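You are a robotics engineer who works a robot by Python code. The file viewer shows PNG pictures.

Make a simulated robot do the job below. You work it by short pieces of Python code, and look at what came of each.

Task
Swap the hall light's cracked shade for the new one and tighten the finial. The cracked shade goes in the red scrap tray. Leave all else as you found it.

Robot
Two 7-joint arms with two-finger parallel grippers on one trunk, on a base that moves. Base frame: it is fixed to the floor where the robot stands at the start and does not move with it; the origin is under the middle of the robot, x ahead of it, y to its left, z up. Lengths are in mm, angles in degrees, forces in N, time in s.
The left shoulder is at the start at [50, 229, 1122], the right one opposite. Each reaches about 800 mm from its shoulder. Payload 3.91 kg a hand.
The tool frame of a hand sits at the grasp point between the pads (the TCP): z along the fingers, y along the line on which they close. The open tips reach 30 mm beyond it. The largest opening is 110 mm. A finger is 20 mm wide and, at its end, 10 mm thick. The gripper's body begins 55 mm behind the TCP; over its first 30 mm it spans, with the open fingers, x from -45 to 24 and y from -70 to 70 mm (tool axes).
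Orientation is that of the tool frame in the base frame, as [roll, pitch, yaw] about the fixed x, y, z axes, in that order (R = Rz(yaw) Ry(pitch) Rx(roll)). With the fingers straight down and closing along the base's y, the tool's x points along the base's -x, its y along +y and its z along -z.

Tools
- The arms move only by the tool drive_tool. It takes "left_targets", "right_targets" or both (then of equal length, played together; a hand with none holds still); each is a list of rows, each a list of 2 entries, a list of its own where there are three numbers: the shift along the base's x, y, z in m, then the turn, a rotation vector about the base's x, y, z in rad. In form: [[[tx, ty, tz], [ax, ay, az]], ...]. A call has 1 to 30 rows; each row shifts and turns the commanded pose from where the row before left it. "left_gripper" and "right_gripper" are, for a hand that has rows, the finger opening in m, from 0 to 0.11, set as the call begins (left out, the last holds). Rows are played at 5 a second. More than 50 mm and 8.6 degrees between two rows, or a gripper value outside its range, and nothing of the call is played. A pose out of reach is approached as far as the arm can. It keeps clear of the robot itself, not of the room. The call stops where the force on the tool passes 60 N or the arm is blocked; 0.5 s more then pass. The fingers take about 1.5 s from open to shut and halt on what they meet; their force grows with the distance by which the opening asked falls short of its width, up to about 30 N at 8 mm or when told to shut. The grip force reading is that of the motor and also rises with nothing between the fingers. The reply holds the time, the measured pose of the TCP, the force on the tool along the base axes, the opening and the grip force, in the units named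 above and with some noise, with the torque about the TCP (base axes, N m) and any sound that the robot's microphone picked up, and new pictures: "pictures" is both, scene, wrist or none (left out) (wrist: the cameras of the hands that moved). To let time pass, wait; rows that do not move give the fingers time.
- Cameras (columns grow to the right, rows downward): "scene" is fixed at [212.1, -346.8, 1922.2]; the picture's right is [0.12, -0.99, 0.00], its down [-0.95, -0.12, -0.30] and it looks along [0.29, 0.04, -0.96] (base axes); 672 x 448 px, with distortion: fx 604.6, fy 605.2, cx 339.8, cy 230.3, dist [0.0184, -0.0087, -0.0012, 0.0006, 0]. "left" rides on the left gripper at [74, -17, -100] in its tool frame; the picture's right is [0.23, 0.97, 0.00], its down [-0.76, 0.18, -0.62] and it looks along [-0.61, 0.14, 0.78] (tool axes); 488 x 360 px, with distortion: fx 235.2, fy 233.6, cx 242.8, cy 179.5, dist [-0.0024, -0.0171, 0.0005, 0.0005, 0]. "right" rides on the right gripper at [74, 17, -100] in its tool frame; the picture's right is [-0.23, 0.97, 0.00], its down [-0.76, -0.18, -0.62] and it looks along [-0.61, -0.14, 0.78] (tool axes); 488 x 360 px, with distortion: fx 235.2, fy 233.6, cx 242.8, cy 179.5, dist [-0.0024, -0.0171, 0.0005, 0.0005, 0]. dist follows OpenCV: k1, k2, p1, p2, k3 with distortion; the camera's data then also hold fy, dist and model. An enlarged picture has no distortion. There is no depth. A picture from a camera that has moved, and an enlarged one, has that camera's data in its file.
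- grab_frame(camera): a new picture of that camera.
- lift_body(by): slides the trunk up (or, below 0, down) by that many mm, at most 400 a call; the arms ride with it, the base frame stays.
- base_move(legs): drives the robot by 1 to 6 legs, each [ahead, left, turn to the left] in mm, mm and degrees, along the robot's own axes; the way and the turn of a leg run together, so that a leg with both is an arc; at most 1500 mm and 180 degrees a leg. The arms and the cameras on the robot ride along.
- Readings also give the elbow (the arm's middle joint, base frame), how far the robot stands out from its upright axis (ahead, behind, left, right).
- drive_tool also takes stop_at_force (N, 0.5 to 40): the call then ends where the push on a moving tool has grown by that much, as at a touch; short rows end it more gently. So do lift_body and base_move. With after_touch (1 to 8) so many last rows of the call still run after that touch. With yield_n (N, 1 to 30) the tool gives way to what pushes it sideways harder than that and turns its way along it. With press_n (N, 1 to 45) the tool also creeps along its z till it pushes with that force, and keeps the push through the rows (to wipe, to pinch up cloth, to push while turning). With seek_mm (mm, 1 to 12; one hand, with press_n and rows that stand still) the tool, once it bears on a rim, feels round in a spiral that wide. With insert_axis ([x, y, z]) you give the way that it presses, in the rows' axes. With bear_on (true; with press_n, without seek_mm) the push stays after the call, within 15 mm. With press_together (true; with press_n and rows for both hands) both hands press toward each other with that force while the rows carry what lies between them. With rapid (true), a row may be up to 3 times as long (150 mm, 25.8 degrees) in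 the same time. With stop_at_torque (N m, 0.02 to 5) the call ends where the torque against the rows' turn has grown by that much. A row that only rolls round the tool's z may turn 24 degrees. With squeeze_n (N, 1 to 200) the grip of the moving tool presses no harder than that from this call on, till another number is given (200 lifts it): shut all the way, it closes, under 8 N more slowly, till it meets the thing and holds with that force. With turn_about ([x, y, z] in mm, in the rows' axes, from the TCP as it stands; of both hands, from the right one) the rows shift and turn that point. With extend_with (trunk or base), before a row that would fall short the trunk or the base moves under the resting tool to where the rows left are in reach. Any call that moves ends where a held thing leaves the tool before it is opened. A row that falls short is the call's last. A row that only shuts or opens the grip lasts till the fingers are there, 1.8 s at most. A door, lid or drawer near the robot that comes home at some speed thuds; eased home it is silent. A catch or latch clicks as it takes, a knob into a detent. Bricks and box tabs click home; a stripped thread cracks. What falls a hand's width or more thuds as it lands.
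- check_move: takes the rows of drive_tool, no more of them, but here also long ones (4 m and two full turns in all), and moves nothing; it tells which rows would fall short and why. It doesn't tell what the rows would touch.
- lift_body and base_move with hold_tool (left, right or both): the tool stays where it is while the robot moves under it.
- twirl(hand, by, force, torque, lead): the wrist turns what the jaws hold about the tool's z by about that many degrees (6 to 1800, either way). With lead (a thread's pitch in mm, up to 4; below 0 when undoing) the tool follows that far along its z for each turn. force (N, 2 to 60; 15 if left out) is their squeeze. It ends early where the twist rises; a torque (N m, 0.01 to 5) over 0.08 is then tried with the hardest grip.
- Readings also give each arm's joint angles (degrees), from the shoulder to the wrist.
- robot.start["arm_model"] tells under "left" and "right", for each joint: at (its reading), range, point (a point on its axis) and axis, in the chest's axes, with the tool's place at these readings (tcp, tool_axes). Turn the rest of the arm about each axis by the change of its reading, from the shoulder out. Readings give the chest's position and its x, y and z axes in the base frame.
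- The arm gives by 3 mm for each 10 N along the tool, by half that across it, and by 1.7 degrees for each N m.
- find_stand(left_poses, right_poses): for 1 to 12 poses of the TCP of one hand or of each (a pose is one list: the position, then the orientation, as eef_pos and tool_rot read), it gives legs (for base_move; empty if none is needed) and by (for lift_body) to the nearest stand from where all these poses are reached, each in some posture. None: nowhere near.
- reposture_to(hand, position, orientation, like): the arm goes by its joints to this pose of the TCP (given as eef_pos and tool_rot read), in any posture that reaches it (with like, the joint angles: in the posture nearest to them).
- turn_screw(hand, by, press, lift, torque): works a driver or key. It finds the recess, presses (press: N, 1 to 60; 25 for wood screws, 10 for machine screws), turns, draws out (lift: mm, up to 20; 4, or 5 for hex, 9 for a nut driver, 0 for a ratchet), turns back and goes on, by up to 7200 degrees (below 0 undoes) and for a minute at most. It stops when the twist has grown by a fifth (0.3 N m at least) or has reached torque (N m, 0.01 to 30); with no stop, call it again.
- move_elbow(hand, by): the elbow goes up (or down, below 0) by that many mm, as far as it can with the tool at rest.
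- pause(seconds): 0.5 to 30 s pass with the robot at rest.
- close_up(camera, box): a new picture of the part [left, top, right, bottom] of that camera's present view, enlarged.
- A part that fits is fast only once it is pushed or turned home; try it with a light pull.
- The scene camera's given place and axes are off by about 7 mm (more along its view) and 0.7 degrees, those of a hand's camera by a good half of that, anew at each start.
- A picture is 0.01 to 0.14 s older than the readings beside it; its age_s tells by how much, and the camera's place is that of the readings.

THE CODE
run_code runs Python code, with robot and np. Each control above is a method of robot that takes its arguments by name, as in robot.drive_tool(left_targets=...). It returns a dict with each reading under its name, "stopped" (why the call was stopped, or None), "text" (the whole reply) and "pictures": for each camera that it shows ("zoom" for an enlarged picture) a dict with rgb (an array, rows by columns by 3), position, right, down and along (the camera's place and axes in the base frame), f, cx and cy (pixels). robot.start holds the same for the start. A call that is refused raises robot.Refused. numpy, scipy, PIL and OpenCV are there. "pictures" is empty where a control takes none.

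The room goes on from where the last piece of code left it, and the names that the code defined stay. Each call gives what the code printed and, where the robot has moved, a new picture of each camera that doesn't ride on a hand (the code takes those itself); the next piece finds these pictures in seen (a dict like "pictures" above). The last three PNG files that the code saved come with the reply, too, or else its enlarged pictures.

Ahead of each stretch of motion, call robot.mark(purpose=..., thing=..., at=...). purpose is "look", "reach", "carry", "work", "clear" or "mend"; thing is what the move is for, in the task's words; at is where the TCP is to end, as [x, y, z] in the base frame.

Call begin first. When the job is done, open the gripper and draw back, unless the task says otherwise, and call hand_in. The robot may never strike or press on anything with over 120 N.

Request:
begin()

```text
The code runs in /workdir/runs/start0.
clock: 0.0
left_eef_pos: [468.8, -22.0, 1139.6]
left_tool_rot: [-180.0, 0.0, -180.0]
left_contact_force: [1.0, -0.4, -0.2]
left_moment: [0.01, -0.02, 0.02]
left_grip_width: 110.2
left_finger_force: 0.0
left_joint angles: [112.2, 4.6, -83.3, 67.3, -72.2, 105.8, -113.4]
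left_elbow: [335.6, 233.5, 1243.3]
right_eef_pos: [274.2, -312.6, 1172.3]
right_tool_rot: [-180.0, 0.0, 179.8]
right_contact_force: [0.1, 0.5, 1.1]
right_moment: [-0.02, 0.0, 0.03]
right_grip_width: 109.9
right_finger_force: 0.0
right_joint angles: [3.2, 116.6, 35.0, 119.9, -46.4, 105.1, -136.1]
right_elbow: [57.0, -501.2, 1271.8]
trunk travel left (down, up): [-342.0, 161.0]
robot x, y, heading: [-0.3, 1.3, 0.0]
stands out: [513.0, 295.0, 298.0, 574.0]
chest position: [-0.8, -0.6, 1121.9]
chest axes: [[1.0, 0.0, 0.0], [0.0, 1.0, 0.0], [0.0, 0.0, 1.0]]
at 0 s; pictures: scene
```

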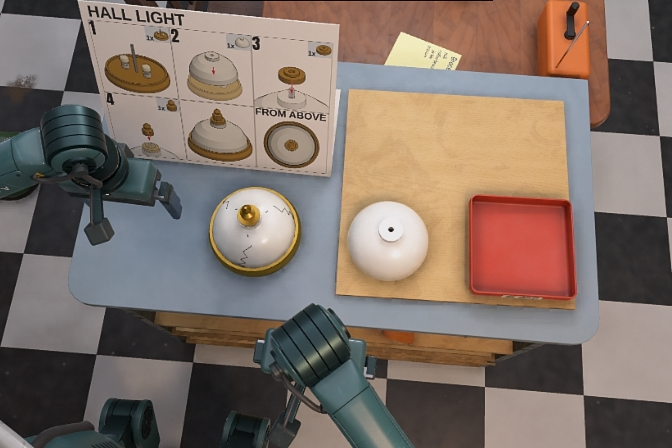

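```python
from PIL import Image
def zoom(cam, box, name):
    r = robot.close_up(camera=cam, box=box)
    p = r['pictures']['zoom']
    Image.fromarray(p['rgb']).save(name)
    return p
p1=zoom('scene',[70,0,350,186],'card.png')
p2=zoom('scene',[195,170,315,290],'lamp.png')
p3=zoom('scene',[330,180,450,300],'new.png')
for p in (p1,p2,p3): print({k:(v if k!='rgb' else v.shape) for k,v in p.items()})
print({k:v for k,v in robot.start.items() if k not in('pictures',)})
```

```text
{'position': array([ 212.1, -346.8, 1922.2]), 'right': array([ 0.1214, -0.9926,  0.    ]), 'down': array([-0.9481, -0.116 , -0.296 ]), 'along': array([ 0.2938,  0.0359, -0.9552]), 'f': 1454.7, 'cx': 647.3, 'cy': 550.5, 'age_s': 0.069, 'rgb': (448, 672, 3)}
{'position': array([ 212.1, -346.8, 1922.2]), 'right': array([ 0.1214, -0.9926,  0.    ]), 'down': array([-0.9481, -0.116 , -0.296 ]), 'along': array([ 0.2938,  0.0359, -0.9552]), 'f': 2259.0, 'cx': 652.6, 'cy': 224.9, 'age_s': 0.069, 'rgb': (448, 672, 3)}
{'position': array([ 212.1, -346.8, 1922.2]), 'right': array([ 0.1214, -0.9926,  0.    ]), 'down': array([-0.9481, -0.116 , -0.296 ]), 'along': array([ 0.2938,  0.0359, -0.9552]), 'f': 2259.0, 'cx': 148.5, 'cy': 187.7, 'age_s': 0.069, 'rgb': (448, 672, 3)}
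{'stopped': None, 'text': 'clock: 0.0\nleft_eef_pos: [468.8, -22.0, 1139.6]\nleft_tool_rot: [-180.0, 0.0, -180.0]\nleft_contact_force: [1.0, -0.4, -0.2]\nleft_moment: [0.01, -0.02, 0.02]\nleft_grip_width: 110.2\nleft_finger_force: 0.0\nleft_joint angles: [112.2, 4.6, -83.3, 67.3, -72.2, 105.8, -113.4]\nleft_elbow: [335.6, 233.5, 1243.3]\nright_eef_pos: [274.2, -312.6, 1172.3]\nright_tool_rot: [-180.0, 0.0, 179.8]\nright_contact_force: [0.1, 0.5, 1.1]\nright_moment: [-0.02, 0.0, 0.03]\nright_grip_width: 109.9\nright_finger_force: 0.0\nright_joint angles: [3.2, 116.6, 35.0, 119.9, -46.4, 105.1, -136.1]\nright_elbow: [57.0, -501.2, 1271.8]\ntrunk travel left (down, up): [-342.0, 161.0]\nrobot x, y, heading: [-0.3, 1.3, 0.0]\nstands out: [513.0, 295.0, 298.0, 574.0]\nchest position: [-0.8, -0.6, 1121.9]\nchest axes: [[1.0, 0.0, 0.0], [0.0, 1.0, 0.0], [0.0, 0.0, 1.0]]', 'clock': 0.0, 'left_eef_pos': [468.8, -22.0, 1139.6], 'left_tool_rot': [-180.0, 0.0, -180.0], 'left_contact_force': [1.0, -0.4, -0.2], 'left_moment': [0.01, -0.02, 0.02], 'left_grip_width': 110.2, 'left_finger_force': 0.0, 'left_joint angles': [112.2, 4.6, -83.3, 67.3, -72.2, 105.8, -113.4], 'left_elbow': [335.6, 233.5, 1243.3], 'right_eef_pos': [274.2, -312.6, 1172.3], 'right_tool_rot': [-180.0, 0.0, 179.8], 'right_contact_force': [0.1, 0.5, 1.1], 'right_moment': [-0.02, 0.0, 0.03], 'right_grip_width': 109.9, 'right_finger_force': 0.0, 'right_joint angles': [3.2, 116.6, 35.0, 119.9, -46.4, 105.1, -136.1], 'right_elbow': [57.0, -501.2, 1271.8], 'trunk travel left (down, up)': [-342.0, 161.0], 'robot x, y, heading': [-0.3, 1.3, 0.0], 'stands out': [513.0, 295.0, 298.0, 574.0], 'chest position': [-0.8, -0.6, 1121.9], 'chest axes': [[1.0, 0.0, 0.0], [0.0, 1.0, 0.0], [0.0, 0.0, 1.0]], 'arm_model': {'left': {'at':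 [112.19, 4.58, -83.28, 67.33, -72.2, 105.82, -113.4], 'range': [[-66.0, 170.0], [-23.0, 147.0], [-147.0, 147.0], [2.0, 144.0], [-164.0, 164.0], [-115.0, 115.0], [-172.0, 172.0]], 'point': [[50.0, 164.6, 0.0], [50.0, 229.0, 0.0], [135.8, 236.4, 35.0], [336.7, 233.9, 119.5], [390.2, 158.3, 151.5], [468.3, -21.8, 207.2], [468.3, -21.8, 152.2]], 'axis': [[0.0, -1.0, 0.0], [-0.3777, 0.0, 0.9259], [-0.923, -0.0798, -0.3765], [0.3838, -0.1167, -0.916], [-0.3826, 0.8827, -0.2727], [0.9175, 0.3977, -0.0001], [0.0, 0.0001, 1.0]], 'slides': [False, False, False, False, False, False, False], 'tcp': [468.3, -21.8, 17.2], 'tool_axes': [[-1.0, -0.0006, 0.0], [-0.0006, 1.0, -0.0001], [0.0, -0.0001, -1.0]]}, 'right': {'at': [3.21, 116.63, 34.99, 119.9, -46.39, 105.07, -136.12], 'range': [[-66.0, 170.0], [-23.0, 147.0], [-147.0, 147.0], [2.0, 144.0], [-164.0, 164.0], [-115.0, 115.0], [-172.0, 172.0]], 'point': [[50.0, -164.6, 0.0], [50.0, -229.0, 0.0], [47.7, -312.1, 41.6], [58.0, -501.0, 149.9], [132.3, -449.7, 188.2], [274.5, -313.4, 241.3], [274.5, -313.4, 186.3]], 'axis': [[0.0, -1.0, 0.0], [-0.9984, 0.0, -0.056], [-0.0251, -0.8939, 0.4476], [-0.6135, 0.3673, 0.6991], [0.6968, 0.6684, 0.2604], [-0.6923, 0.7217, -0.0001], [0.0003, 0.0002, -1.0]], 'slides': [False, False, False, False, False, False, False], 'tcp': [274.5, -313.4, 51.3], 'tool_axes': [[-1.0, 0.0013, -0.0003], [0.0013, 1.0, 0.0002], [0.0003, 0.0002, -1.0]]}}}
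at 0 s; pictures: card.png, lamp.png, new.png
```

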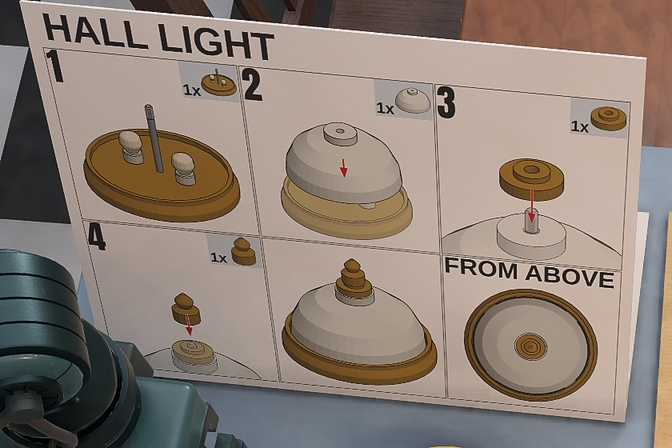

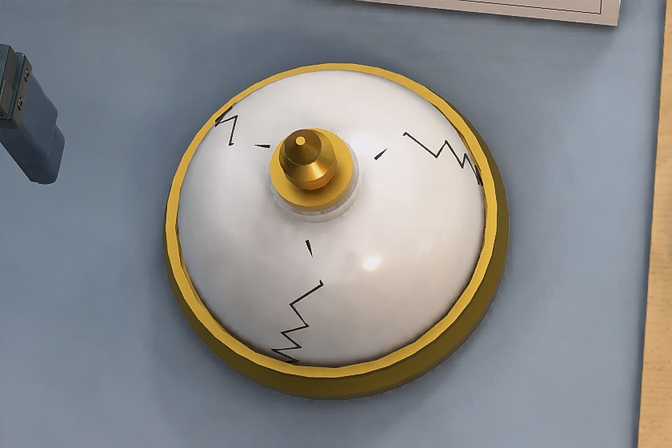

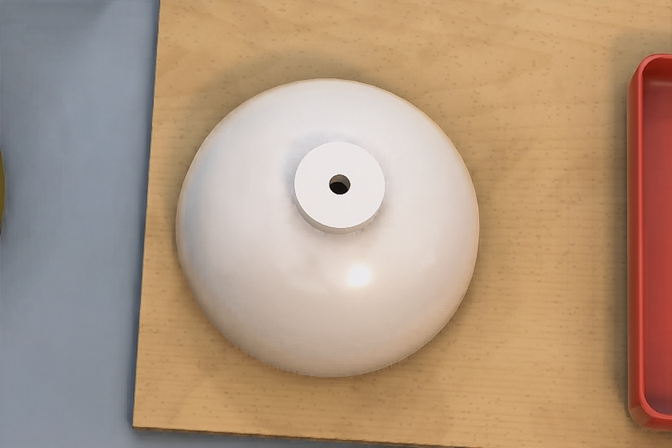

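```python
import cv2, json
P={}
def grab(cam,name=None):
    r=robot.grab_frame(camera=cam); p=r['pictures'][cam]
    if name: Image.fromarray(p['rgb']).save(name+'.png'); P[name]=p
    return p
def zoom(cam, box, name):
    r = robot.close_up(camera=cam, box=box)
    p = r['pictures']['zoom']
    Image.fromarray(p['rgb']).save(name+'.png'); P[name]=p
    return p
def info(p): print({k:(v if k!='rgb' else v.shape) for k,v in p.items()})
P['lamp']=p2;P['new']=p3
info(grab('left','L0')); info(grab('right','R0'))
info(zoom('scene',[380,20,480,90],'note'))
info(grab('scene'))
```

```text
{'position': array([ 394.9,  -39.3, 1238. ]), 'right': array([-0.2289,  0.9734, -0.0012]), 'down': array([0.762 , 0.18  , 0.6221]), 'along': array([ 0.6057,  0.1414, -0.783 ]), 'f': 235.2, 'cx': 242.8, 'cy': 179.5, 'fy': 233.6, 'dist': array([-0.0024, -0.0171,  0.0005,  0.0005,  0.    ]), 'model': 'radial', 'age_s': 0.041, 'rgb': (360, 488, 3)}
{'position': array([ 200.7, -294.4, 1273. ]), 'right': array([ 2.271e-01,  9.738e-01, -2.000e-04]), 'down': array([ 0.7608, -0.1772,  0.6244]), 'along': array([ 0.608 , -0.142 , -0.7811]), 'f': 235.2, 'cx': 242.8, 'cy': 179.5, 'fy': 233.6, 'dist': array([-0.0024, -0.0171,  0.0005,  0.0005,  0.    ]), 'model': 'radial', 'age_s': 0.045, 'rgb': (360, 488, 3)}
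{'position': array([ 212.1, -346.8, 1922.2]), 'right': array([ 0.1214, -0.9926,  0.    ]), 'down': array([-0.9481, -0.116 , -0.296 ]), 'along': array([ 0.2938,  0.0359, -0.9552]), 'f': 3889.5, 'cx': -242.5, 'cy': 1346.5, 'age_s': 0.069, 'rgb': (448, 672, 3)}
{'position': array([ 212.1, -346.8, 1922.2]), 'right': array([ 0.1214, -0.9926,  0.    ]), 'down': array([-0.9481, -0.116 , -0.296 ]), 'along': array([ 0.2938,  0.0359, -0.9552]), 'f': 604.6, 'cx': 339.8, 'cy': 230.3, 'fy': 605.2, 'dist': array([ 0.0184, -0.0087, -0.0012,  0.0006,  0.    ]), 'model': 'radial', 'age_s': 0.069, 'rgb': (448, 672, 3)}
at 0 s; pictures: L0.png, R0.png, note.png
```

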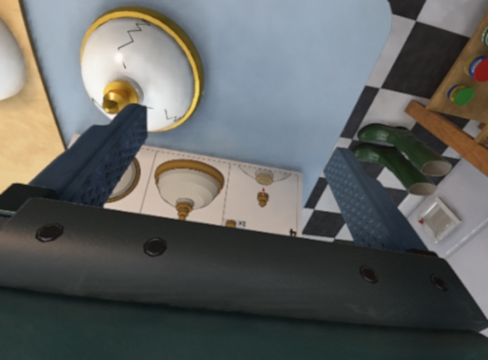

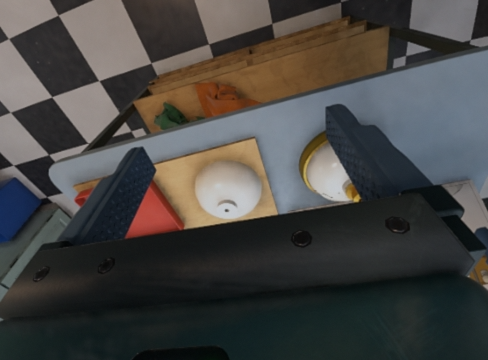

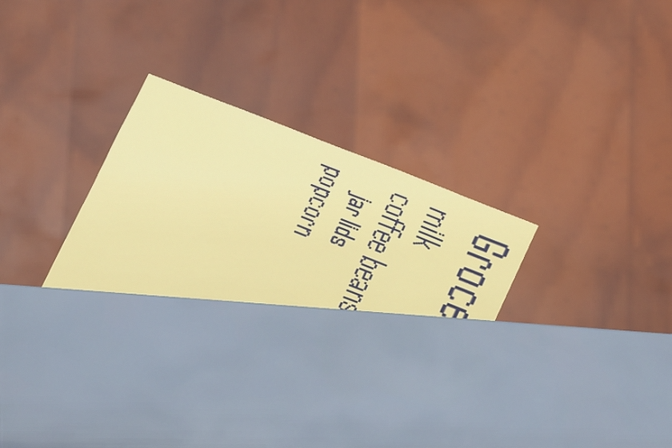

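```python
info(zoom('left',[70,0,220,140],'Lz'))
info(zoom('right',[185,150,275,230],'Rz'))
info(zoom('scene',[225,190,273,238],'fin'))
```

```text
{'position': array([ 394.9,  -39.3, 1238. ]), 'right': array([-0.2289,  0.9734, -0.0012]), 'down': array([0.762 , 0.18  , 0.6221]), 'along': array([ 0.6057,  0.1414, -0.783 ]), 'f': 577.3, 'cx': 490.5, 'cy': 457.2, 'age_s': 0.041, 'rgb': (360, 488, 3)}
{'position': array([ 200.7, -294.4, 1273. ]), 'right': array([ 2.271e-01,  9.738e-01, -2.000e-04]), 'down': array([ 0.7608, -0.1772,  0.6244]), 'along': array([ 0.608 , -0.142 , -0.7811]), 'f': 1049.9, 'cx': 301.2, 'cy': 132.6, 'age_s': 0.045, 'rgb': (360, 488, 3)}
{'position': array([ 212.1, -346.8, 1922.2]), 'right': array([ 0.1214, -0.9926,  0.    ]), 'down': array([-0.9481, -0.116 , -0.296 ]), 'along': array([ 0.2938,  0.0359, -0.9552]), 'f': 5655.1, 'cx': 1184.9, 'cy': 376.1, 'age_s': 0.069, 'rgb': (448, 672, 3)}
at 0 s; pictures: Lz.png, Rz.png, fin.png
```

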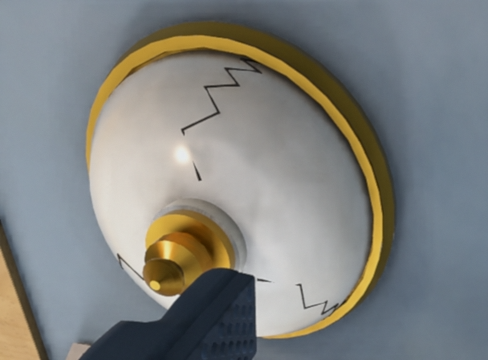

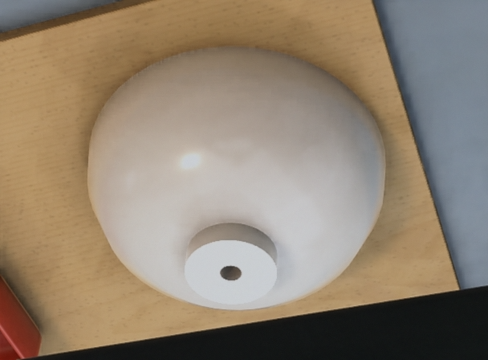

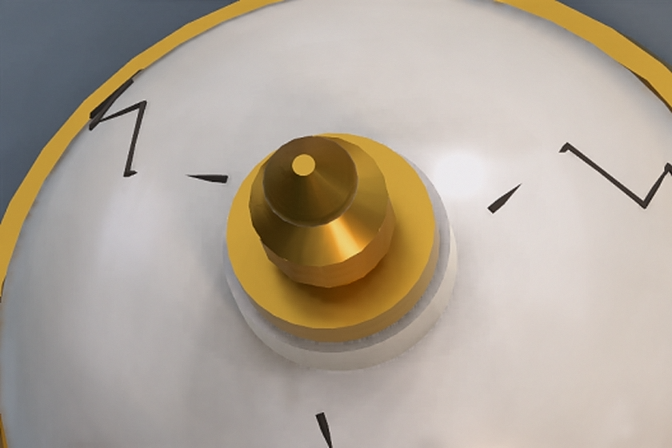

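```python
zoom('scene',[245,30,338,115],'c3');zoom('scene',[105,90,260,170],'c4');zoom('scene',[90,20,255,105],'c1')
```

```text
at 0 s; pictures: c3.png, c4.png, c1.png
```

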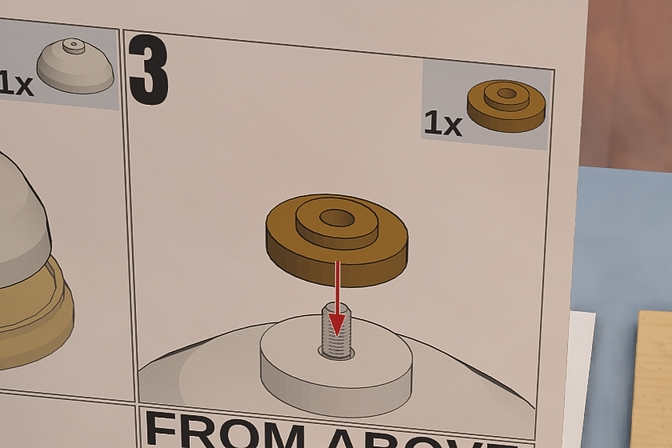

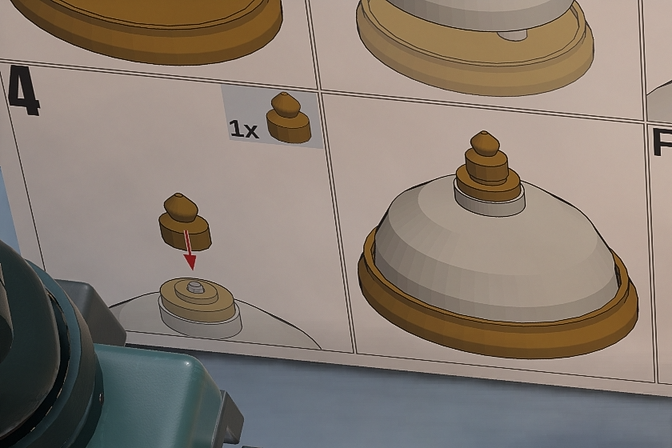

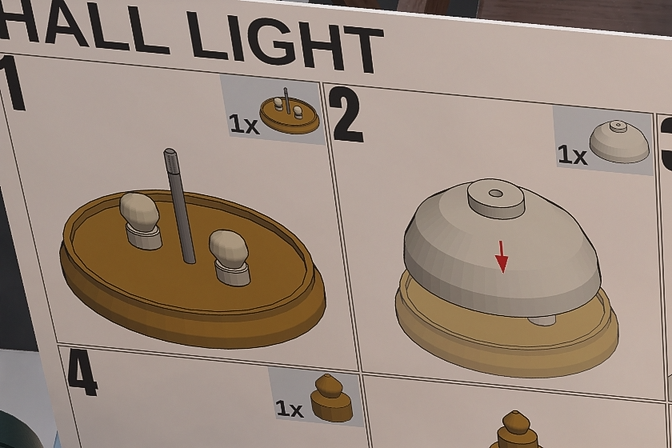

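```python
from scipy.spatial.transform import Rotation as Rot
from scipy.optimize import least_squares
def ray(p,u,v):
    if 'dist' in p:
        K=np.array([[p['f'],0,p['cx']],[0,p['fy'],p['cy']],[0,0,1]])
        x,y=cv2.undistortPoints(np.array([[[u,v]]],float),K,np.array(p['dist']))[0,0]
    else: x=(u-p['cx'])/p['f']; y=(v-p['cy'])/p['f']
    d=p['along']+x*p['right']+y*p['down']; return np.array(p['position']),d/np.linalg.norm(d)
def proj(p,X):
    X=np.atleast_2d(X)-p['position']; z=X@p['along']; x=X@p['right']/z; y=X@p['down']/z
    if 'dist' in p:
        k1,k2,p1,p2,k3=p['dist']; r2=x*x+y*y; s=1+k1*r2+k2*r2*r2
        x,y=x*s+2*p1*x*y+p2*(r2+2*x*x), y*s+p1*(r2+2*y*y)+2*p2*x*y
        return np.c_[p['f']*x+p['cx'],p['fy']*y+p['cy']]
    return np.c_[p['f']*x+p['cx'],p['f']*y+p['cy']]
def tri(*obs):
    A=np.zeros((3,3));b=np.zeros(3);rs=[]
    for n,u,v in obs:
        o,d=ray(P[n],u,v);M=np.eye(3)-np.outer(d,d);A+=M;b+=M@o;rs.append((M,o))
    X=np.linalg.solve(A,b); return X.round(1),[round(np.linalg.norm(M@(X-o)),1) for M,o in rs]
def onz(n,u,v,z):
    o,d=ray(P[n],u,v); return (o+d*(z-o[2])/d[2]).round(1)
P['S0']=robot.start['pictures']['scene']
print(tri(('fin',303,165),('Lz',155,286)))
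print(tri(('new',339.5,184.5),('Rz',231,273)))
print('crack',tri(('lamp',322,284),('Lz',183,131)),tri(('lamp',311,256),('Lz',194,163)))
print('board corner',tri(('new',133,427),('R0',256,138)))
print('board far', tri(('S0',348,89),('L0',74,163)))
for z in (820,850,880):
    print(z,[onz('S0',u,v,z) for u,v in [(470,195),(574,198),(577,298),(470,292),(336,294),(70,290),(598,340),(333,177),(115,152)]])
```

```text
(array([ 517. , -155.9, 1002.4]), [np.float64(2.6), np.float64(2.6)])
(array([ 521.2, -398. ,  952.4]), [np.float64(2.8), np.float64(2.8)])
crack (array([ 470.7, -165. ,  939.8]), [np.float64(2.2), np.float64(2.2)]) (array([ 481.6, -158.9,  945.7]), [np.float64(2.3), np.float64(2.3)])
board corner (array([ 414.7, -316.8,  881.1]), [np.float64(2.2), np.float64(2.2)])
board far (array([ 779.3, -303.1,  861.2]), [np.float64(46.4), np.float64(46.4)])
820 [array([ 652.8, -547.5,  820. ]), array([ 670.7, -747. ,  820. ]), array([ 474.6, -754.1,  820. ]), array([ 461.9, -558.7,  820. ]), array([ 428. , -313.4,  820. ]), array([375.8, 175.4, 820. ]), array([ 402.2, -791.9,  820. ]), array([ 658. , -278.9,  820. ]), array([657.9, 156.9, 820. ])]
850 [array([ 640.9, -542. ,  850. ]), array([ 658.2, -736.1,  850. ]), array([ 467.4, -743. ,  850. ]), array([ 455.1, -552.9,  850. ]), array([ 422.1, -314.3,  850. ]), array([371.4, 161.1, 850. ]), array([ 397. , -779.8,  850. ]), array([ 645.9, -280.7,  850. ]), array([645.8, 143.2, 850. ])]
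880 [array([ 628.9, -536.6,  880. ]), array([ 645.8, -725.2,  880. ]), array([ 460.3, -731.9,  880. ]), array([ 448.3, -547.1,  880. ]), array([ 416.3, -315.2,  880. ]), array([366.9, 146.9, 880. ]), array([ 391.8, -767.6,  880. ]), array([ 633.7, -282.6,  880. ]), array([633.7, 129.5, 880. ])]
at 0 s; pictures: none, as the robot has not moved
```

```python
def fitc(n,pts,z):
    X=np.array([onz(n,u,v,z) for u,v in pts])[:,:2]
    r=least_squares(lambda q:np.linalg.norm(X-q[:2],axis=1)-q[2],[*X.mean(0),20]); return r.x.round(1),np.abs(r.fun).max().round(2)
print('new neck',fitc('new',[(294,186),(385,186),(340,141),(340,229)],952),fitc('Rz',[(184,272),(277,272),(231,239),(231,305)],952))
print('new hole',fitc('new',[(329,184),(350,184),(340,174),(340,195)],952))
for z in (870,880,890,900):
  print(z,'new rim',fitc('new',[(176,228),(480,228),(328,377),(221,335),(436,333)],z),fitc('Rz',[(88,165),(386,165),(235,46),(130,78),(345,82)],z))
for z in (860,870,880,890,900):
  print(z,'base top rim',fitc('lamp',[(165,220),(498,220),(330,63),(330,378),(213,332),(450,330)],z),fitc('Lz',[(86,160),(383,225),(190,36),(270,338),(311,96),(120,65)],z))
  print(z,'base bottom',fitc('lamp',[(510,235),(340,399),(460,348),(240,367)],z),fitc('Lz',[(395,205),(205,20),(330,84),(270,37)],z))
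print('cap',fitc('fin',[(227,232),(434,232),(330,133),(330,328)],968))
print('neck',fitc('fin',[(223,245),(449,245),(335,352)],955))
print('finial',fitc('fin',[(249,200),(388,200),(318,264)],985),fitc('fin',[(263,180),(358,180),(310,225),(310,136)],992))
print([onz('S0',u,v,870) for u,v in [(333,177),(115,152)]])
print(tri(('S0',333,177),('L0',85,135)))
zoom('left',[95,72,145,122],'Lz2');zoom('scene',[160,93,180,115],'cf');zoom('scene',[200,100,235,135],'cf2')
```

```text
new neck (array([ 522.3, -395.4,   20.6]), np.float64(0.15)) (array([ 520.2, -400.8,   20.6]), np.float64(0.16))
new hole (array([ 522.4, -395.4,    4.9]), np.float64(0.12))
870 new rim (array([ 525.9, -395.7,   73.7]), np.float64(0.73)) (array([ 530.3, -404.2,   75.2]), np.float64(0.68))
880 new rim (array([ 523. , -395.2,   73. ]), np.float64(0.73)) (array([ 522.1, -401.5,   73.3]), np.float64(0.61))
890 new rim (array([ 520. , -394.7,   72.3]), np.float64(0.73)) (array([ 514. , -398.8,   71.5]), np.float64(0.64))
900 new rim (array([ 516.9, -394.3,   71.6]), np.float64(0.74)) (array([ 505.8, -396.1,   69.6]), np.float64(0.59))
860 base top rim (array([ 523.8, -150. ,   81.7]), np.float64(0.93)) (array([ 532.7, -169.4,   87.5]), np.float64(3.15))
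860 base bottom (array([ 514.5, -157.1,   81.4]), np.float64(0.26)) (array([ 534.6, -168.7,   98.3]), np.float64(0.83))
870 base top rim (array([ 520.8, -151.9,   80.9]), np.float64(0.95)) (array([ 529.1, -165.9,   85.2]), np.float64(3.06))
870 base bottom (array([ 511.7, -158.9,   80.7]), np.float64(0.26)) (array([ 531. , -165.4,   95.8]), np.float64(0.77))
880 base top rim (array([ 517.9, -153.7,   80.2]), np.float64(0.96)) (array([ 525.5, -162.5,   82.9]), np.float64(2.99))
880 base bottom (array([ 508.7, -160.8,   79.8]), np.float64(0.27)) (array([ 527. , -161.8,   92.9]), np.float64(0.79))
890 base top rim (array([ 515. , -155.6,   79.4]), np.float64(0.97)) (array([ 521.8, -159. ,   80.6]), np.float64(2.92))
890 base bottom (array([ 505.9, -162.5,   79.1]), np.float64(0.28)) (array([ 523.4, -158.3,   90.3]), np.float64(0.76))
900 base top rim (array([ 512. , -157.4,   78.6]), np.float64(0.89)) (array([ 518.2, -155.6,   78.3]), np.float64(2.84))
900 base bottom (array([ 503. , -164.3,   78.3]), np.float64(0.27)) (array([ 519.8, -155.1,   87.9]), np.float64(0.72))
cap (array([ 514.2, -156.6,   18.4]), np.float64(0.07))
neck (array([ 515.8, -155.4,   20.4]), np.float64(0.0))
finial (array([ 514.3, -157. ,   12.2]), np.float64(0.0)) (array([ 515.1, -156.4,    8.2]), np.float64(0.02))
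[array([ 637.8, -281.9,  870. ]), array([637.7, 134. , 870. ])]
(array([ 653.2, -278.2,  848.2]), [np.float64(6.5), np.float64(6.5)])
at 0 s; pictures: Lz2.png, cf.png, cf2.png
```

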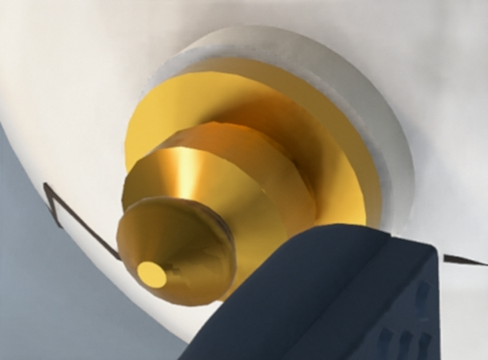

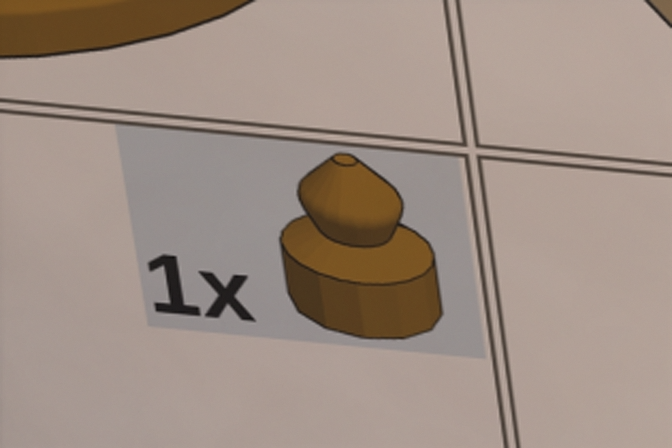

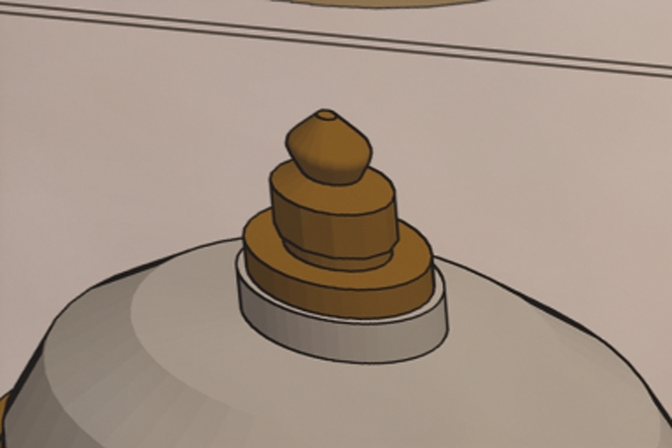

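```python
info(zoom('left',[105,90,165,150],'Lt1'));info(zoom('left',[310,135,370,195],'Lt2'))
```

```text
{'position': array([ 394.9,  -39.3, 1238. ]), 'right': array([-0.2289,  0.9734, -0.0012]), 'down': array([0.762 , 0.18  , 0.6221]), 'along': array([ 0.6057,  0.1414, -0.783 ]), 'f': 1385.8, 'cx': 882.2, 'cy': 534.6, 'age_s': 0.041, 'rgb': (360, 488, 3)}
{'position': array([ 394.9,  -39.3, 1238. ]), 'right': array([-0.2289,  0.9734, -0.0012]), 'down': array([0.762 , 0.18  , 0.6221]), 'along': array([ 0.6057,  0.1414, -0.783 ]), 'f': 1397.9, 'cx': -334.6, 'cy': 266.9, 'age_s': 0.041, 'rgb': (360, 488, 3)}
at 0 s; pictures: Lt1.png, Lt2.png
```

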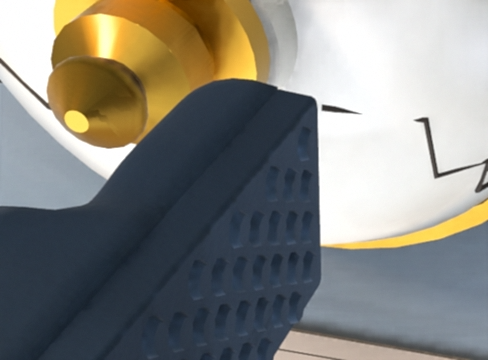

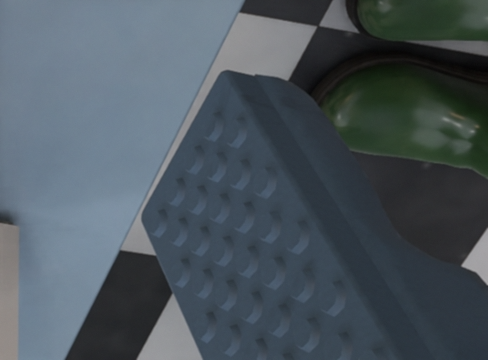

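```python
info(zoom('right',[110,135,170,195],'Rt1'));info(zoom('right',[310,90,370,150],'Rt2'))
```

```text
{'position': array([ 200.7, -294.4, 1273. ]), 'right': array([ 2.271e-01,  9.738e-01, -2.000e-04]), 'down': array([ 0.7608, -0.1772,  0.6244]), 'along': array([ 0.608 , -0.142 , -0.7811]), 'f': 1393.8, 'cx': 855.2, 'cy': 266.7, 'age_s': 0.045, 'rgb': (360, 488, 3)}
{'position': array([ 200.7, -294.4, 1273. ]), 'right': array([ 2.271e-01,  9.738e-01, -2.000e-04]), 'down': array([ 0.7608, -0.1772,  0.6244]), 'along': array([ 0.608 , -0.142 , -0.7811]), 'f': 1389.8, 'cx': -331.8, 'cy': 535.1, 'age_s': 0.045, 'rgb': (360, 488, 3)}
at 0 s; pictures: Rt1.png, Rt2.png
```

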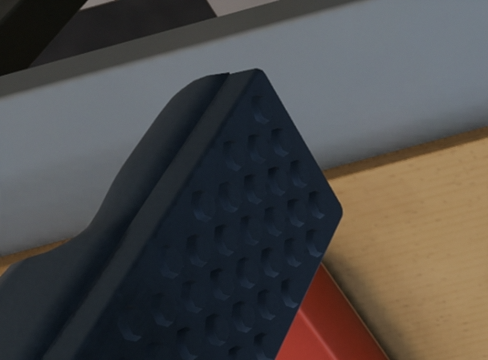

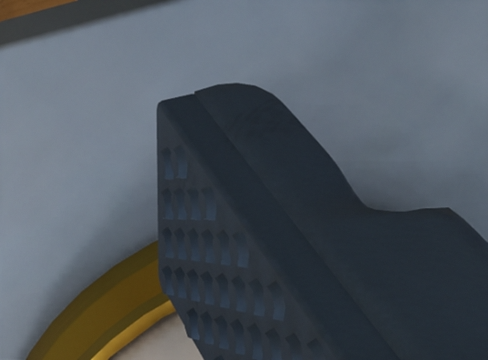

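```python
def Rm(rpy): return Rot.from_euler('xyz',rpy,degrees=True).as_matrix()
S=robot.start
def toolcam(p,pos,rpy):
    R=Rm(rpy); q=dict(p); q['position']=R.T@(p['position']-np.array(pos))
    for k in('right','down','along'): q[k]=R.T@p[k]
    return q
obsF={'left':[('Lt1',317,98,1,-1),('Lt1',321,284,-1,-1),('Lt2',222,69,1,1),('Lt2',140,218,-1,1)],
'right':[('Rt1',261,68,1,-1),('Rt1',344,212,-1,-1),('Rt2',158,101,1,1),('Rt2',160,286,-1,1)]}
for h in obsF:
    w=S[h+'_grip_width']/2
    for n,u,v,sx,sy in obsF[h]:
        q=toolcam(P[n],S[h+'_eef_pos'],S[h+'_tool_rot']);o,d=ray(q,u,v)
        print(h,(o+d*(sy*55-o[1])/d[1]).round(1),(o+d*(30-o[2])/d[2]).round(1))
    print({k:q[k].round(4) for k in('position','right','down','along')})
    def res(x):
        out=[]
        for n,u,v,sx,sy in obsF[h]:
            q=toolcam(P[n],S[h+'_eef_pos'],S[h+'_tool_rot']);q['position']=q['position']+x[:3]
            out+=list(proj(q,[sx*x[3],sy*55,30])[0]-[u,v])
        return out
    r=least_squares(res,[0,0,0,10]);print(r.x.round(2),r.fun.round(1))
```

```text
left [ 18.5 -55.   19.7] [ 13.7 -58.3  30. ]
left [ -0.2 -55.   19.9] [ -6.5 -58.2  30. ]
left [15.5 55.  26.8] [14.  56.9 30. ]
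left [-4.  55.  26.6] [-6.  56.9 30. ]
{'position': array([ 73.9, -17.3, -98.4]), 'right': array([0.2289, 0.9734, 0.0012]), 'down': array([-0.762 ,  0.18  , -0.6221]), 'along': array([-0.6057,  0.1414,  0.783 ])}
[-6.91  1.37  5.81  9.6 ] [ 0.6 -1.3  0.1 -1.9  0.   1.6 -0.8  1.8]
right [ 17.9 -55.   18.9] [ 12.8 -61.7  30. ]
right [ -0.3 -55.   19.1] [ -7.  -61.6  30. ]
right [ 9.  55.  39.5] [13.4 52.5 30. ]
right [-12.9  55.   39.4] [-7.1 52.5 30. ]
{'position': array([  73.5631,   17.9433, -100.7   ]), 'right': array([-2.237e-01,  9.746e-01,  2.000e-04]), 'down': array([-0.7614, -0.1745, -0.6244]), 'along': array([-0.6085, -0.1399,  0.7811])}
[-5.62  3.72  4.8   9.72] [-0.6 -2.8  0.1  0.4  0.4  2.5  0.1 -0.3]
at 0 s; pictures: none, as the robot has not moved
```

```python
r=robot.find_stand(left_poses=[[517,-156,1000,180,0,180],[517,-156,1060,180,0,180]],right_poses=[[517,-156,985,180,0,180],[517,-156,1090,180,0,180],[545,-635,980,180,0,180],[545,-635,1060,180,0,180]])
print(r['text'])
print(robot.check_move(left_targets=[[[0.048,-0.134,-0.08],[0,0,0]],[[0,0,-0.06],[0,0,0]]])['text'])
print(robot.check_move(right_targets=[[[0.243,0.156,-0.08],[0,0,0]],[[0,0,-0.1],[0,0,0]],[[0.028,-0.48,0],[0,0,0]]])['text'])
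for z in (0,100,200,300): print(z,onz('S0',130,398,z),onz('S0',245,410,z),onz('S0',160,335,z),onz('S0',490,366,z))
for h in('left','right'):
    pt=np.array(S['arm_model'][h]['point']);print(np.linalg.norm(pt[3]-pt[1]),np.linalg.norm(pt[5]-pt[3]))
```

```text
legs: [[75.0, -150.0, 0.0], [0.0, 0.0, 15.0]]
by: 100.0
left hand would fall short: row 1, 2 (row 1: joint 2 at its end (1 is at the shoulder); short by 24.0 mm and 0.0 degrees; no clear posture reaches the last pose from here; it does with the base 100.0 mm ahead and 0.0 to the left; it does with the tool turned by [-11.0, -11.0, 0.0] degrees about the base axes; with extend_with the robot looks for a place from which the rows are in reach)
right hand would fall short: row 1, 2, 3 (row 1: joint 1, 2 at its end (1 is at the shoulder); short by 24.0 mm and 0.0 degrees; no clear posture reaches the last pose from here; it does with the base 71.0 mm ahead and -71.0 to the left; it does with the tool turned by [-21.0, -21.0, 0.0] degrees about the base axes; with extend_with the robot looks for a place from which the rows are in reach)
0 [192.4 297.4   0. ] [200.  -57.4   0. ] [391.2 246.7   0. ] [ 422.  -791.2    0. ]
100 [193.5 263.9 100. ] [200.6 -72.5 100. ] [381.9 215.8 100. ] [ 411.1 -768.1  100. ]
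200 [194.5 230.4 200. ] [201.3 -87.5 200. ] [372.6 184.9 200. ] [ 400.2 -745.   200. ]
300 [195.5 196.9 300. ] [ 201.9 -102.6  300. ] [363.3 154.1 300. ] [ 389.2 -721.9  300. ]
310.6463423251592 300.65318890708613
310.67347810844745 300.6991353496049
at 0 s; pictures: scene
```

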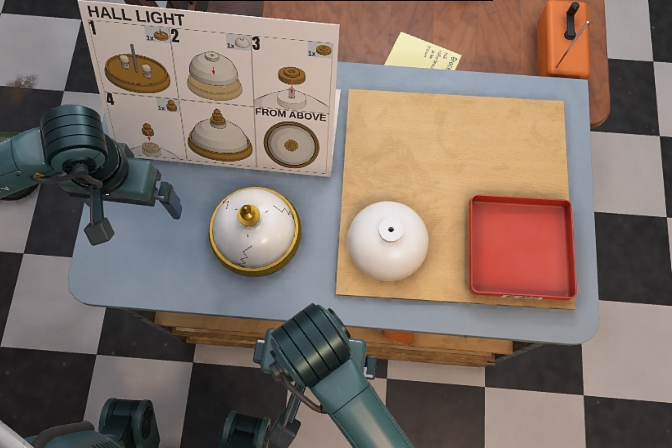

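```python
AM=S['arm_model']
def fk(h,q):
    m=AM[h];R=np.eye(3);t=np.zeros(3);pts=[]
    for i in range(7):
        a=np.array(m['axis'][i]);a=a/np.linalg.norm(a);p=np.array(m['point'][i])
        pts.append(R@p+t)
        Ri=cv2.Rodrigues(a*np.radians(q[i]-m['at'][i]))[0]
        t=R@(p-Ri@p)+t;R=R@Ri
    return R@np.array(m['tcp'])+t,R@np.array(m['tool_axes']).T,np.array(pts)
def ik(h,pos,R,q0,w=0.02):
    rg=np.array(AM[h]['range']);q0=np.clip(q0,rg[:,0]+.1,rg[:,1]-.1)
    def res(q):
        p,Rr,_=fk(h,q)
        lim=np.maximum(0,np.abs(q-rg.mean(1))-(rg[:,1]-rg[:,0])/2+25)
        return np.r_[p-pos,300*cv2.Rodrigues(Rr@R.T)[0].ravel(),w*0.1*(q-q0),0.03*lim]
    r=least_squares(res,q0,bounds=(rg[:,0],rg[:,1]),max_nfev=60)
    return r.x,np.linalg.norm(r.fun[:6]),np.min(np.minimum(r.x-rg[:,0],rg[:,1]-r.x))
np.set_printoptions(suppress=True,linewidth=160)
import time;t0=time.time()
for bx,by,hd,lz in [(75,-150,15,100),(75,-150,0,120),(90,-130,0,140),(60,-180,0,140)]:
    print('stand',bx,by,hd,lz)
    Rc=Rm([0,0,hd]);c=np.array([bx,by,1122+lz])
    for h,ps in [('left',[[517,-156,1060],[517,-156,1000]]),('right',[[517,-156,1090],[517,-156,985],[521,-398,970],[545,-635,1060],[545,-635,975]])]:
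        q=np.array(S[h+'_joint angles'])
        for p in ps:
            q,e,m=ik(h,Rc.T@(np.array(p)-c),Rc.T@Rm([180,0,180]),q)
            print('  ',h,p,q.round(0),round(e,1),round(m), (Rc@fk(h,q)[2][3]+c).round(0))
print(time.time()-t0)
```

```text
stand 75 -150 15 100
   left [517, -156, 1060] [ 100.   -7.  -97.   73.  -78.   85. -116.] 0.0 16 [ 370.  105. 1271.]
   left [517, -156, 1000] [  87.   -7.  -93.   73.  -92.   87. -115.] 0.0 16 [ 373.  108. 1206.]
   right [517, -156, 1090] [-62. 147.  66. 107. -69.  77. -98.] 0.0 0 [ 456. -444. 1342.]
   right [517, -156, 985] [-66. 147.  53. 111. -78.  60. -96.] 22.5 0 [ 465. -444. 1320.]
   right [521, -398, 970] [ -44.  113.   23.  119.  -86.   62. -125.] 0.0 22 [ 354. -605. 1300.]
   right [545, -635, 1060] [  54.   99.  -54.   91.  -85.   90. -171.] 0.0 1 [ 246. -661. 1249.]
   right [545, -635, 975] [  53.   96.  -67.   90.  -86.   76. -171.] 0.0 1 [ 254. -660. 1238.]
stand 75 -150 0 120
   left [517, -156, 1060] [  91.   14.  -90.   91.  -89.   90. -103.] 0.0 25 [ 431.  132. 1249.]
   left [517, -156, 1000] [  83.   13.  -91.   90.  -97.   87. -103.] 0.0 28 [ 429.  131. 1205.]
   right [517, -156, 1090] [ -66.  147.   71.  111.  -73.   70. -107.] 91.1 0 [ 375. -532. 1346.]
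   right [517, -156, 985] [ -66.  147.   57.  115.  -80.   54. -106.] 118.9 0 [ 375. -534. 1341.]
   right [521, -398, 970] [ -65.  138.   41.  105.  -78.   55. -129.] 0.0 1 [ 348. -578. 1327.]
   right [545, -635, 1060] [ -58.  114.   47.   80.  -75.   79. -172.] 0.0 0 [ 250. -657. 1303.]
   right [545, -635, 975] [ -66.  117.   39.   79.  -73.   64. -172.] 3.0 0 [ 270. -649. 1290.]
stand 90 -130 0 140
   left [517, -156, 1060] [ 91.  11. -93.  91. -89.  87. -99.] 0.0 28 [ 448.  136. 1265.]
   left [517, -156, 1000] [  82.   10.  -94.   90.  -98.   85. -100.] 0.0 30 [ 446.  135. 1219.]
   right [517, -156, 1090] [ -66.  147.   68.  113.  -75.   68. -106.] 74.5 0 [ 390. -512. 1365.]
   right [517, -156, 985] [ -66.  147.   53.  117.  -82.   52. -105.] 107.7 0 [ 390. -514. 1360.]
   right [521, -398, 970] [ -66.  135.   37.  107.  -82.   53. -129.] 0.0 0 [ 353. -571. 1340.]
   right [545, -635, 1060] [ -66.  108.   56.   82.  -82.   80. -172.] 5.2 0 [ 247. -649. 1297.]
   right [545, -635, 975] [ -66.  114.   37.   81.  -75.   61. -172.] 10.3 0 [ 273. -637. 1304.]
stand 60 -180 0 140
   left [517, -156, 1060] [  89.   18.  -90.   91.  -91.   89. -107.] 0.0 26 [ 411.  125. 1254.]
   left [517, -156, 1000] [  83.   17.  -94.   90.  -97.   84. -107.] 0.0 31 [ 409.  123. 1224.]
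   right [517, -156, 1090] [ -66.  147.   69.  111.  -74.   65. -107.] 122.7 0 [ 360. -562. 1365.]
   right [517, -156, 985] [ -66.  147.   55.  115.  -80.   50. -106.] 153.4 0 [ 360. -564. 1361.]
   right [521, -398, 970] [ -66.  147.   36.  101.  -73.   48. -129.] 4.0 0 [ 360. -568. 1356.]
   right [545, -635, 1060] [ -54.  123.   32.   81.  -65.   68. -171.] 0.0 1 [ 264. -663. 1354.]
   right [545, -635, 975] [ -65.  126.   29.   78.  -63.   56. -172.] 0.0 0 [ 292. -653. 1326.]
0.5890443325042725
at 0 s; pictures: none, as the robot has not moved
```

```python
for bx,by,hd,lz in [(50,-134,0,0),(50,-134,0,80),(70,-120,0,0),(70,-120,0,80)]:
    print('stand',bx,by,hd,lz)
    Rc=Rm([0,0,hd]);c=np.array([bx,by,1122+lz])
    for h,ps in [('left',[[517,-156,1060,180],[517,-156,1000,180],[500,80,1060,180]]),('right',[[517,-156,1090,180],[517,-156,985,180],[440,-280,905,180],[521,-398,970,180],[545,-635,1060,160],[545,-635,975,160]])]:
        q=np.array(S['left_joint angles'])
        for p in ps:
            q,e,m=ik(h,Rc.T@(np.array(p[:3])-c),Rc.T@Rm([180,0,p[3]]),q)
            print('  ',h,p,q.round(0),round(e,1),round(m), (Rc@fk(h,q)[2][3]+c).round(0))
zoom('scene',[455,180,595,310],'tray');zoom('scene',[70,280,350,448],'front')
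```

```text
stand 50 -134 0 0
   left [517, -156, 1060, 180] [ 113.    7.  -99.   77.  -67.   90. -112.] 0.0 25 [ 386.  115. 1241.]
   left [517, -156, 1000, 180] [ 106.    8.  -99.   81.  -73.   86. -110.] 0.0 29 [ 399.  120. 1204.]
   left [500, 80, 1060, 180] [ 123.   45. -110.  101.  -67.   90. -129.] 0.0 25 [ 298.  303. 1241.]
   right [517, -156, 1090, 180] [ 119.   14. -102.   80.  -61.   91. -116.] 0.0 24 [ 369. -417. 1268.]
   right [517, -156, 985, 180] [ 108.   15. -104.   87.  -72.   82. -111.] 0.0 33 [ 391. -427. 1211.]
   right [440, -280, 905, 180] [ 102.   42. -109.  117.  -87.   76. -106.] 0.0 27 [ 341. -554. 1167.]
   right [521, -398, 970, 180] [ 108.   52. -107.  100.  -80.   86. -135.] 0.0 29 [ 296. -597. 1178.]
   right [545, -635, 1060, 160] [ 125.   59. -123.   65.  -74.   96. -159.] 0.0 13 [ 247. -621. 1213.]
   right [545, -635, 975, 160] [ 112.   64. -116.   70.  -79.   88. -157.] 0.0 15 [ 244. -634. 1172.]
stand 50 -134 0 80
   left [517, -156, 1060, 180] [  98.    9.  -92.   81.  -82.   90. -108.] 0.0 25 [ 406.  123. 1246.]
   left [517, -156, 1000, 180] [  91.    9.  -93.   82.  -89.   87. -107.] 0.0 28 [ 409.  124. 1205.]
   left [500, 80, 1060, 180] [  99.   49.  -92.  105.  -83.   93. -124.] 0.0 22 [ 315.  317. 1234.]
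   right [517, -156, 1090, 180] [ 104.   16.  -94.   86.  -77.   91. -110.] 0.0 24 [ 395. -431. 1272.]
   right [517, -156, 985, 180] [  91.   17.  -96.   88.  -89.   85. -109.] 0.0 30 [ 403. -433. 1203.]
   right [440, -280, 905, 180] [  84.   42. -104.  114. -101.   76. -106.] 0.0 30 [ 343. -554. 1172.]
   right [521, -398, 970, 180] [  97.   52. -107.  100.  -88.   78. -134.] 0.0 37 [ 304. -597. 1221.]
   right [545, -635, 1060, 160] [ 107.   65. -107.   70.  -83.   91. -156.] 0.0 16 [ 245. -635. 1240.]
   right [545, -635, 975, 160] [  96.   65. -106.   70.  -84.   81. -156.] 0.0 16 [ 248. -636. 1212.]
stand 70 -120 0 0
   left [517, -156, 1060, 180] [ 106.    7.  -87.   80.  -76.   97. -106.] 0.0 18 [ 419.  125. 1206.]
   left [517, -156, 1000, 180] [ 102.    8.  -93.   83.  -78.   90. -104.] 0.0 25 [ 423.  130. 1185.]
   left [500, 80, 1060, 180] [ 121.   46. -106.  105.  -68.   91. -124.] 0.0 24 [ 319.  319. 1235.]
   right [517, -156, 1090, 180] [ 112.   19.  -90.   87.  -70.   98. -110.] 0.0 17 [ 399. -429. 1233.]
   right [517, -156, 985, 180] [  99.   20.  -92.   94.  -81.   91. -106.] 0.0 24 [ 414. -438. 1169.]
   right [440, -280, 905, 180] [  94.   47. -100.  123.  -91.   82. -105.] 0.0 21 [ 345. -563. 1135.]
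   right [521, -398, 970, 180] [ 104.   58. -101.  104.  -83.   89. -134.] 0.0 26 [ 298. -600. 1163.]
   right [545, -635, 1060, 160] [ 128.   64. -123.   68.  -76.   97. -159.] 0.0 13 [ 248. -619. 1207.]
   right [545, -635, 975, 160] [ 109.   69. -109.   73.  -83.   91. -157.] 0.0 15 [ 244. -631. 1159.]
stand 70 -120 0 80
   left [517, -156, 1060, 180] [  97.    8.  -91.   84.  -83.   91. -104.] 0.0 24 [ 427.  131. 1242.]
   left [517, -156, 1000, 180] [  90.    8.  -92.   85.  -90.   88. -103.] 0.0 27 [ 430.  132. 1200.]
   left [500, 80, 1060, 180] [ 102.   49.  -96.  110.  -81.   90. -120.] 0.0 25 [ 333.  330. 1246.]
   right [517, -156, 1090, 180] [ 104.   20.  -94.   93.  -76.   90. -107.] 0.0 25 [ 409. -437. 1275.]
   right [517, -156, 985, 180] [  91.   20.  -96.   95.  -90.   84. -106.] 0.0 31 [ 418. -438. 1204.]
   right [440, -280, 905, 180] [  88.   44. -109.  119. -101.   73. -104.] 0.0 25 [ 354. -553. 1188.]
   right [521, -398, 970, 180] [ 103.   56. -114.  104.  -86.   75. -133.] 0.0 33 [ 307. -595. 1236.]
   right [545, -635, 1060, 160] [ 113.   68. -114.   73.  -81.   90. -157.] 0.0 15 [ 244. -630. 1246.]
   right [545, -635, 975, 160] [  94.   69. -103.   73.  -86.   82. -157.] 0.0 15 [ 247. -632. 1206.]
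at 0 s; pictures: tray.png, front.png
```

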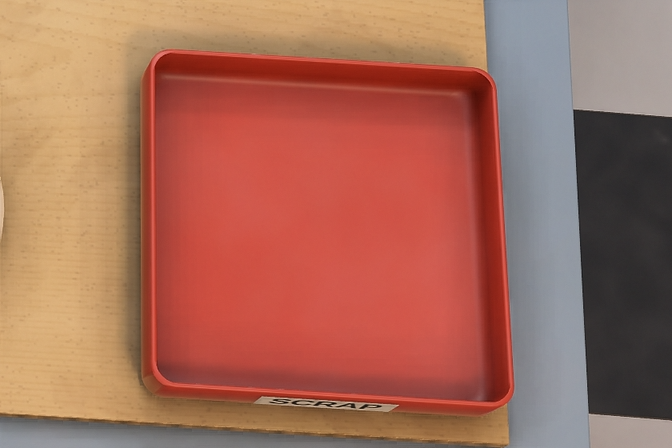

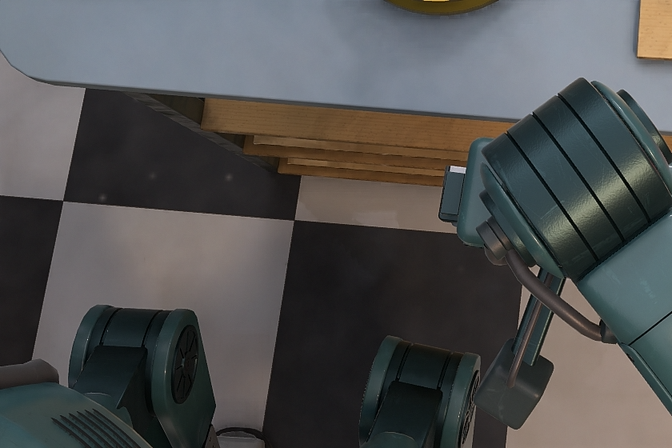

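```python
robot.mark(purpose='reach',thing='finial',at=[519,-156,1140])
r=robot.base_move(legs=[[50,-134,0]]);print(r['text'])
ST=r
P['S1']=r['pictures']['scene'];info(P['S1'])
info(grab('left','L1'));info(grab('right','R1'))
print(proj(P['L1'],[517,-156,1002]))
```

```text
clock: 2.1
left_eef_pos: [517.8, -154.3, 1139.1]
left_tool_rot: [-180.0, 0.0, 179.9]
left_contact_force: [-0.9, -0.1, -0.3]
left_moment: [-0.01, 0.01, 0.0]
left_grip_width: 110.2
left_finger_force: 0.0
left_joint angles: [112.2, 4.6, -83.3, 67.3, -72.2, 105.8, -113.4]
left_elbow: [387.5, 101.2, 1240.7]
right_eef_pos: [321.8, -446.1, 1172.8]
right_tool_rot: [-180.0, 0.0, 179.7]
right_contact_force: [-0.1, 0.1, 0.8]
right_moment: [-0.03, -0.03, 0.0]
right_grip_width: 109.9
right_finger_force: 0.0
right_joint angles: [3.2, 116.6, 35.0, 119.9, -46.4, 105.1, -136.1]
right_elbow: [104.8, -630.7, 1273.3]
trunk travel left (down, up): [-342.0, 161.0]
robot x, y, heading: [49.3, -127.5, -0.2]
stands out: [513.0, 295.0, 298.0, 574.0]
chest position: [48.4, -131.0, 1122.9]
chest axes: [[1.0, -0.0015, -0.0001], [0.0015, 1.0, 0.0002], [0.0001, -0.0002, 1.0]]
{'position': array([ 212.1, -346.8, 1922.2]), 'right': array([ 0.1214, -0.9926,  0.    ]), 'down': array([-0.9481, -0.116 , -0.296 ]), 'along': array([ 0.2938,  0.0359, -0.9552]), 'f': 604.6, 'cx': 339.8, 'cy': 230.3, 'fy': 605.2, 'dist': array([ 0.0184, -0.0087, -0.0012,  0.0006,  0.    ]), 'model': 'radial', 'age_s': 0.041, 'rgb': (448, 672, 3)}
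{'position': array([ 443.9, -170.5, 1237.8]), 'right': array([-0.2267,  0.974 ,  0.0002]), 'down': array([0.7615, 0.1772, 0.6234]), 'along': array([ 0.6072,  0.1414, -0.7819]), 'f': 235.2, 'cx': 242.8, 'cy': 179.5, 'fy': 233.6, 'dist': array([-0.0024, -0.0171,  0.0005,  0.0005,  0.    ]), 'model': 'radial', 'age_s': 0.047, 'rgb': (360, 488, 3)}
{'position': array([ 250.6, -426.1, 1273.8]), 'right': array([ 0.2296,  0.9733, -0.001 ]), 'down': array([ 0.7614, -0.1789,  0.6232]), 'along': array([ 0.6063, -0.1439, -0.7821]), 'f': 235.2, 'cx': 242.8, 'cy': 179.5, 'fy': 233.6, 'dist': array([-0.0024, -0.0171,  0.0005,  0.0005,  0.    ]), 'model': 'radial', 'age_s': 0.017, 'rgb': (360, 488, 3)}
[[240.27685078  89.78222484]]
at 2 s; pictures: scene, L1.png, R1.png
```

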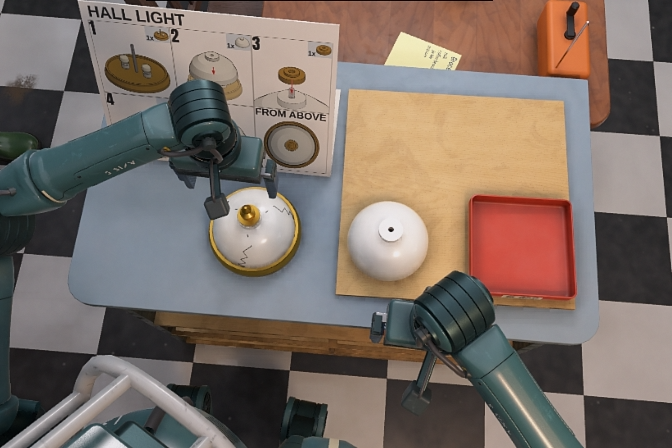

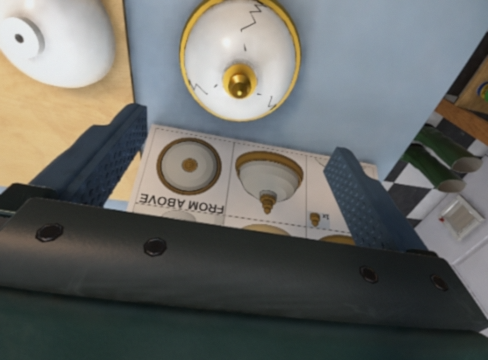

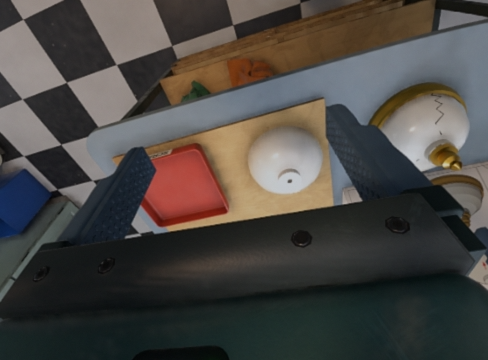

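```python
POSE={}
def tag(n,h,st): POSE[n]=(h,np.array(st[h+'_eef_pos']),np.array(st[h+'_tool_rot']),np.array(st[h+'_joint angles']))
for n in('L0','Lz','Lz2','Lt1','Lt2'): tag(n,'left',S)
for n in('R0','Rz','Rt1','Rt2'): tag(n,'right',S)
zoom('left',[210,52,270,112],'L1z');zoom('right',[420,130,480,185],'R1z');zoom('right',[240,118,330,200],'R1n')
for n in('L1','L1z'): tag(n,'left',ST)
for n in('R1','R1z','R1n'): tag(n,'right',ST)
print(robot.grab_frame(camera='left')['text'])
print(fk('left',ST['left_joint angles'])[0]+ST['chest position'])
```

```text
taken
[ 516.95424419 -152.6312613  1140.15701287]
at 2 s; pictures: L1z.png, R1z.png, R1n.png
```

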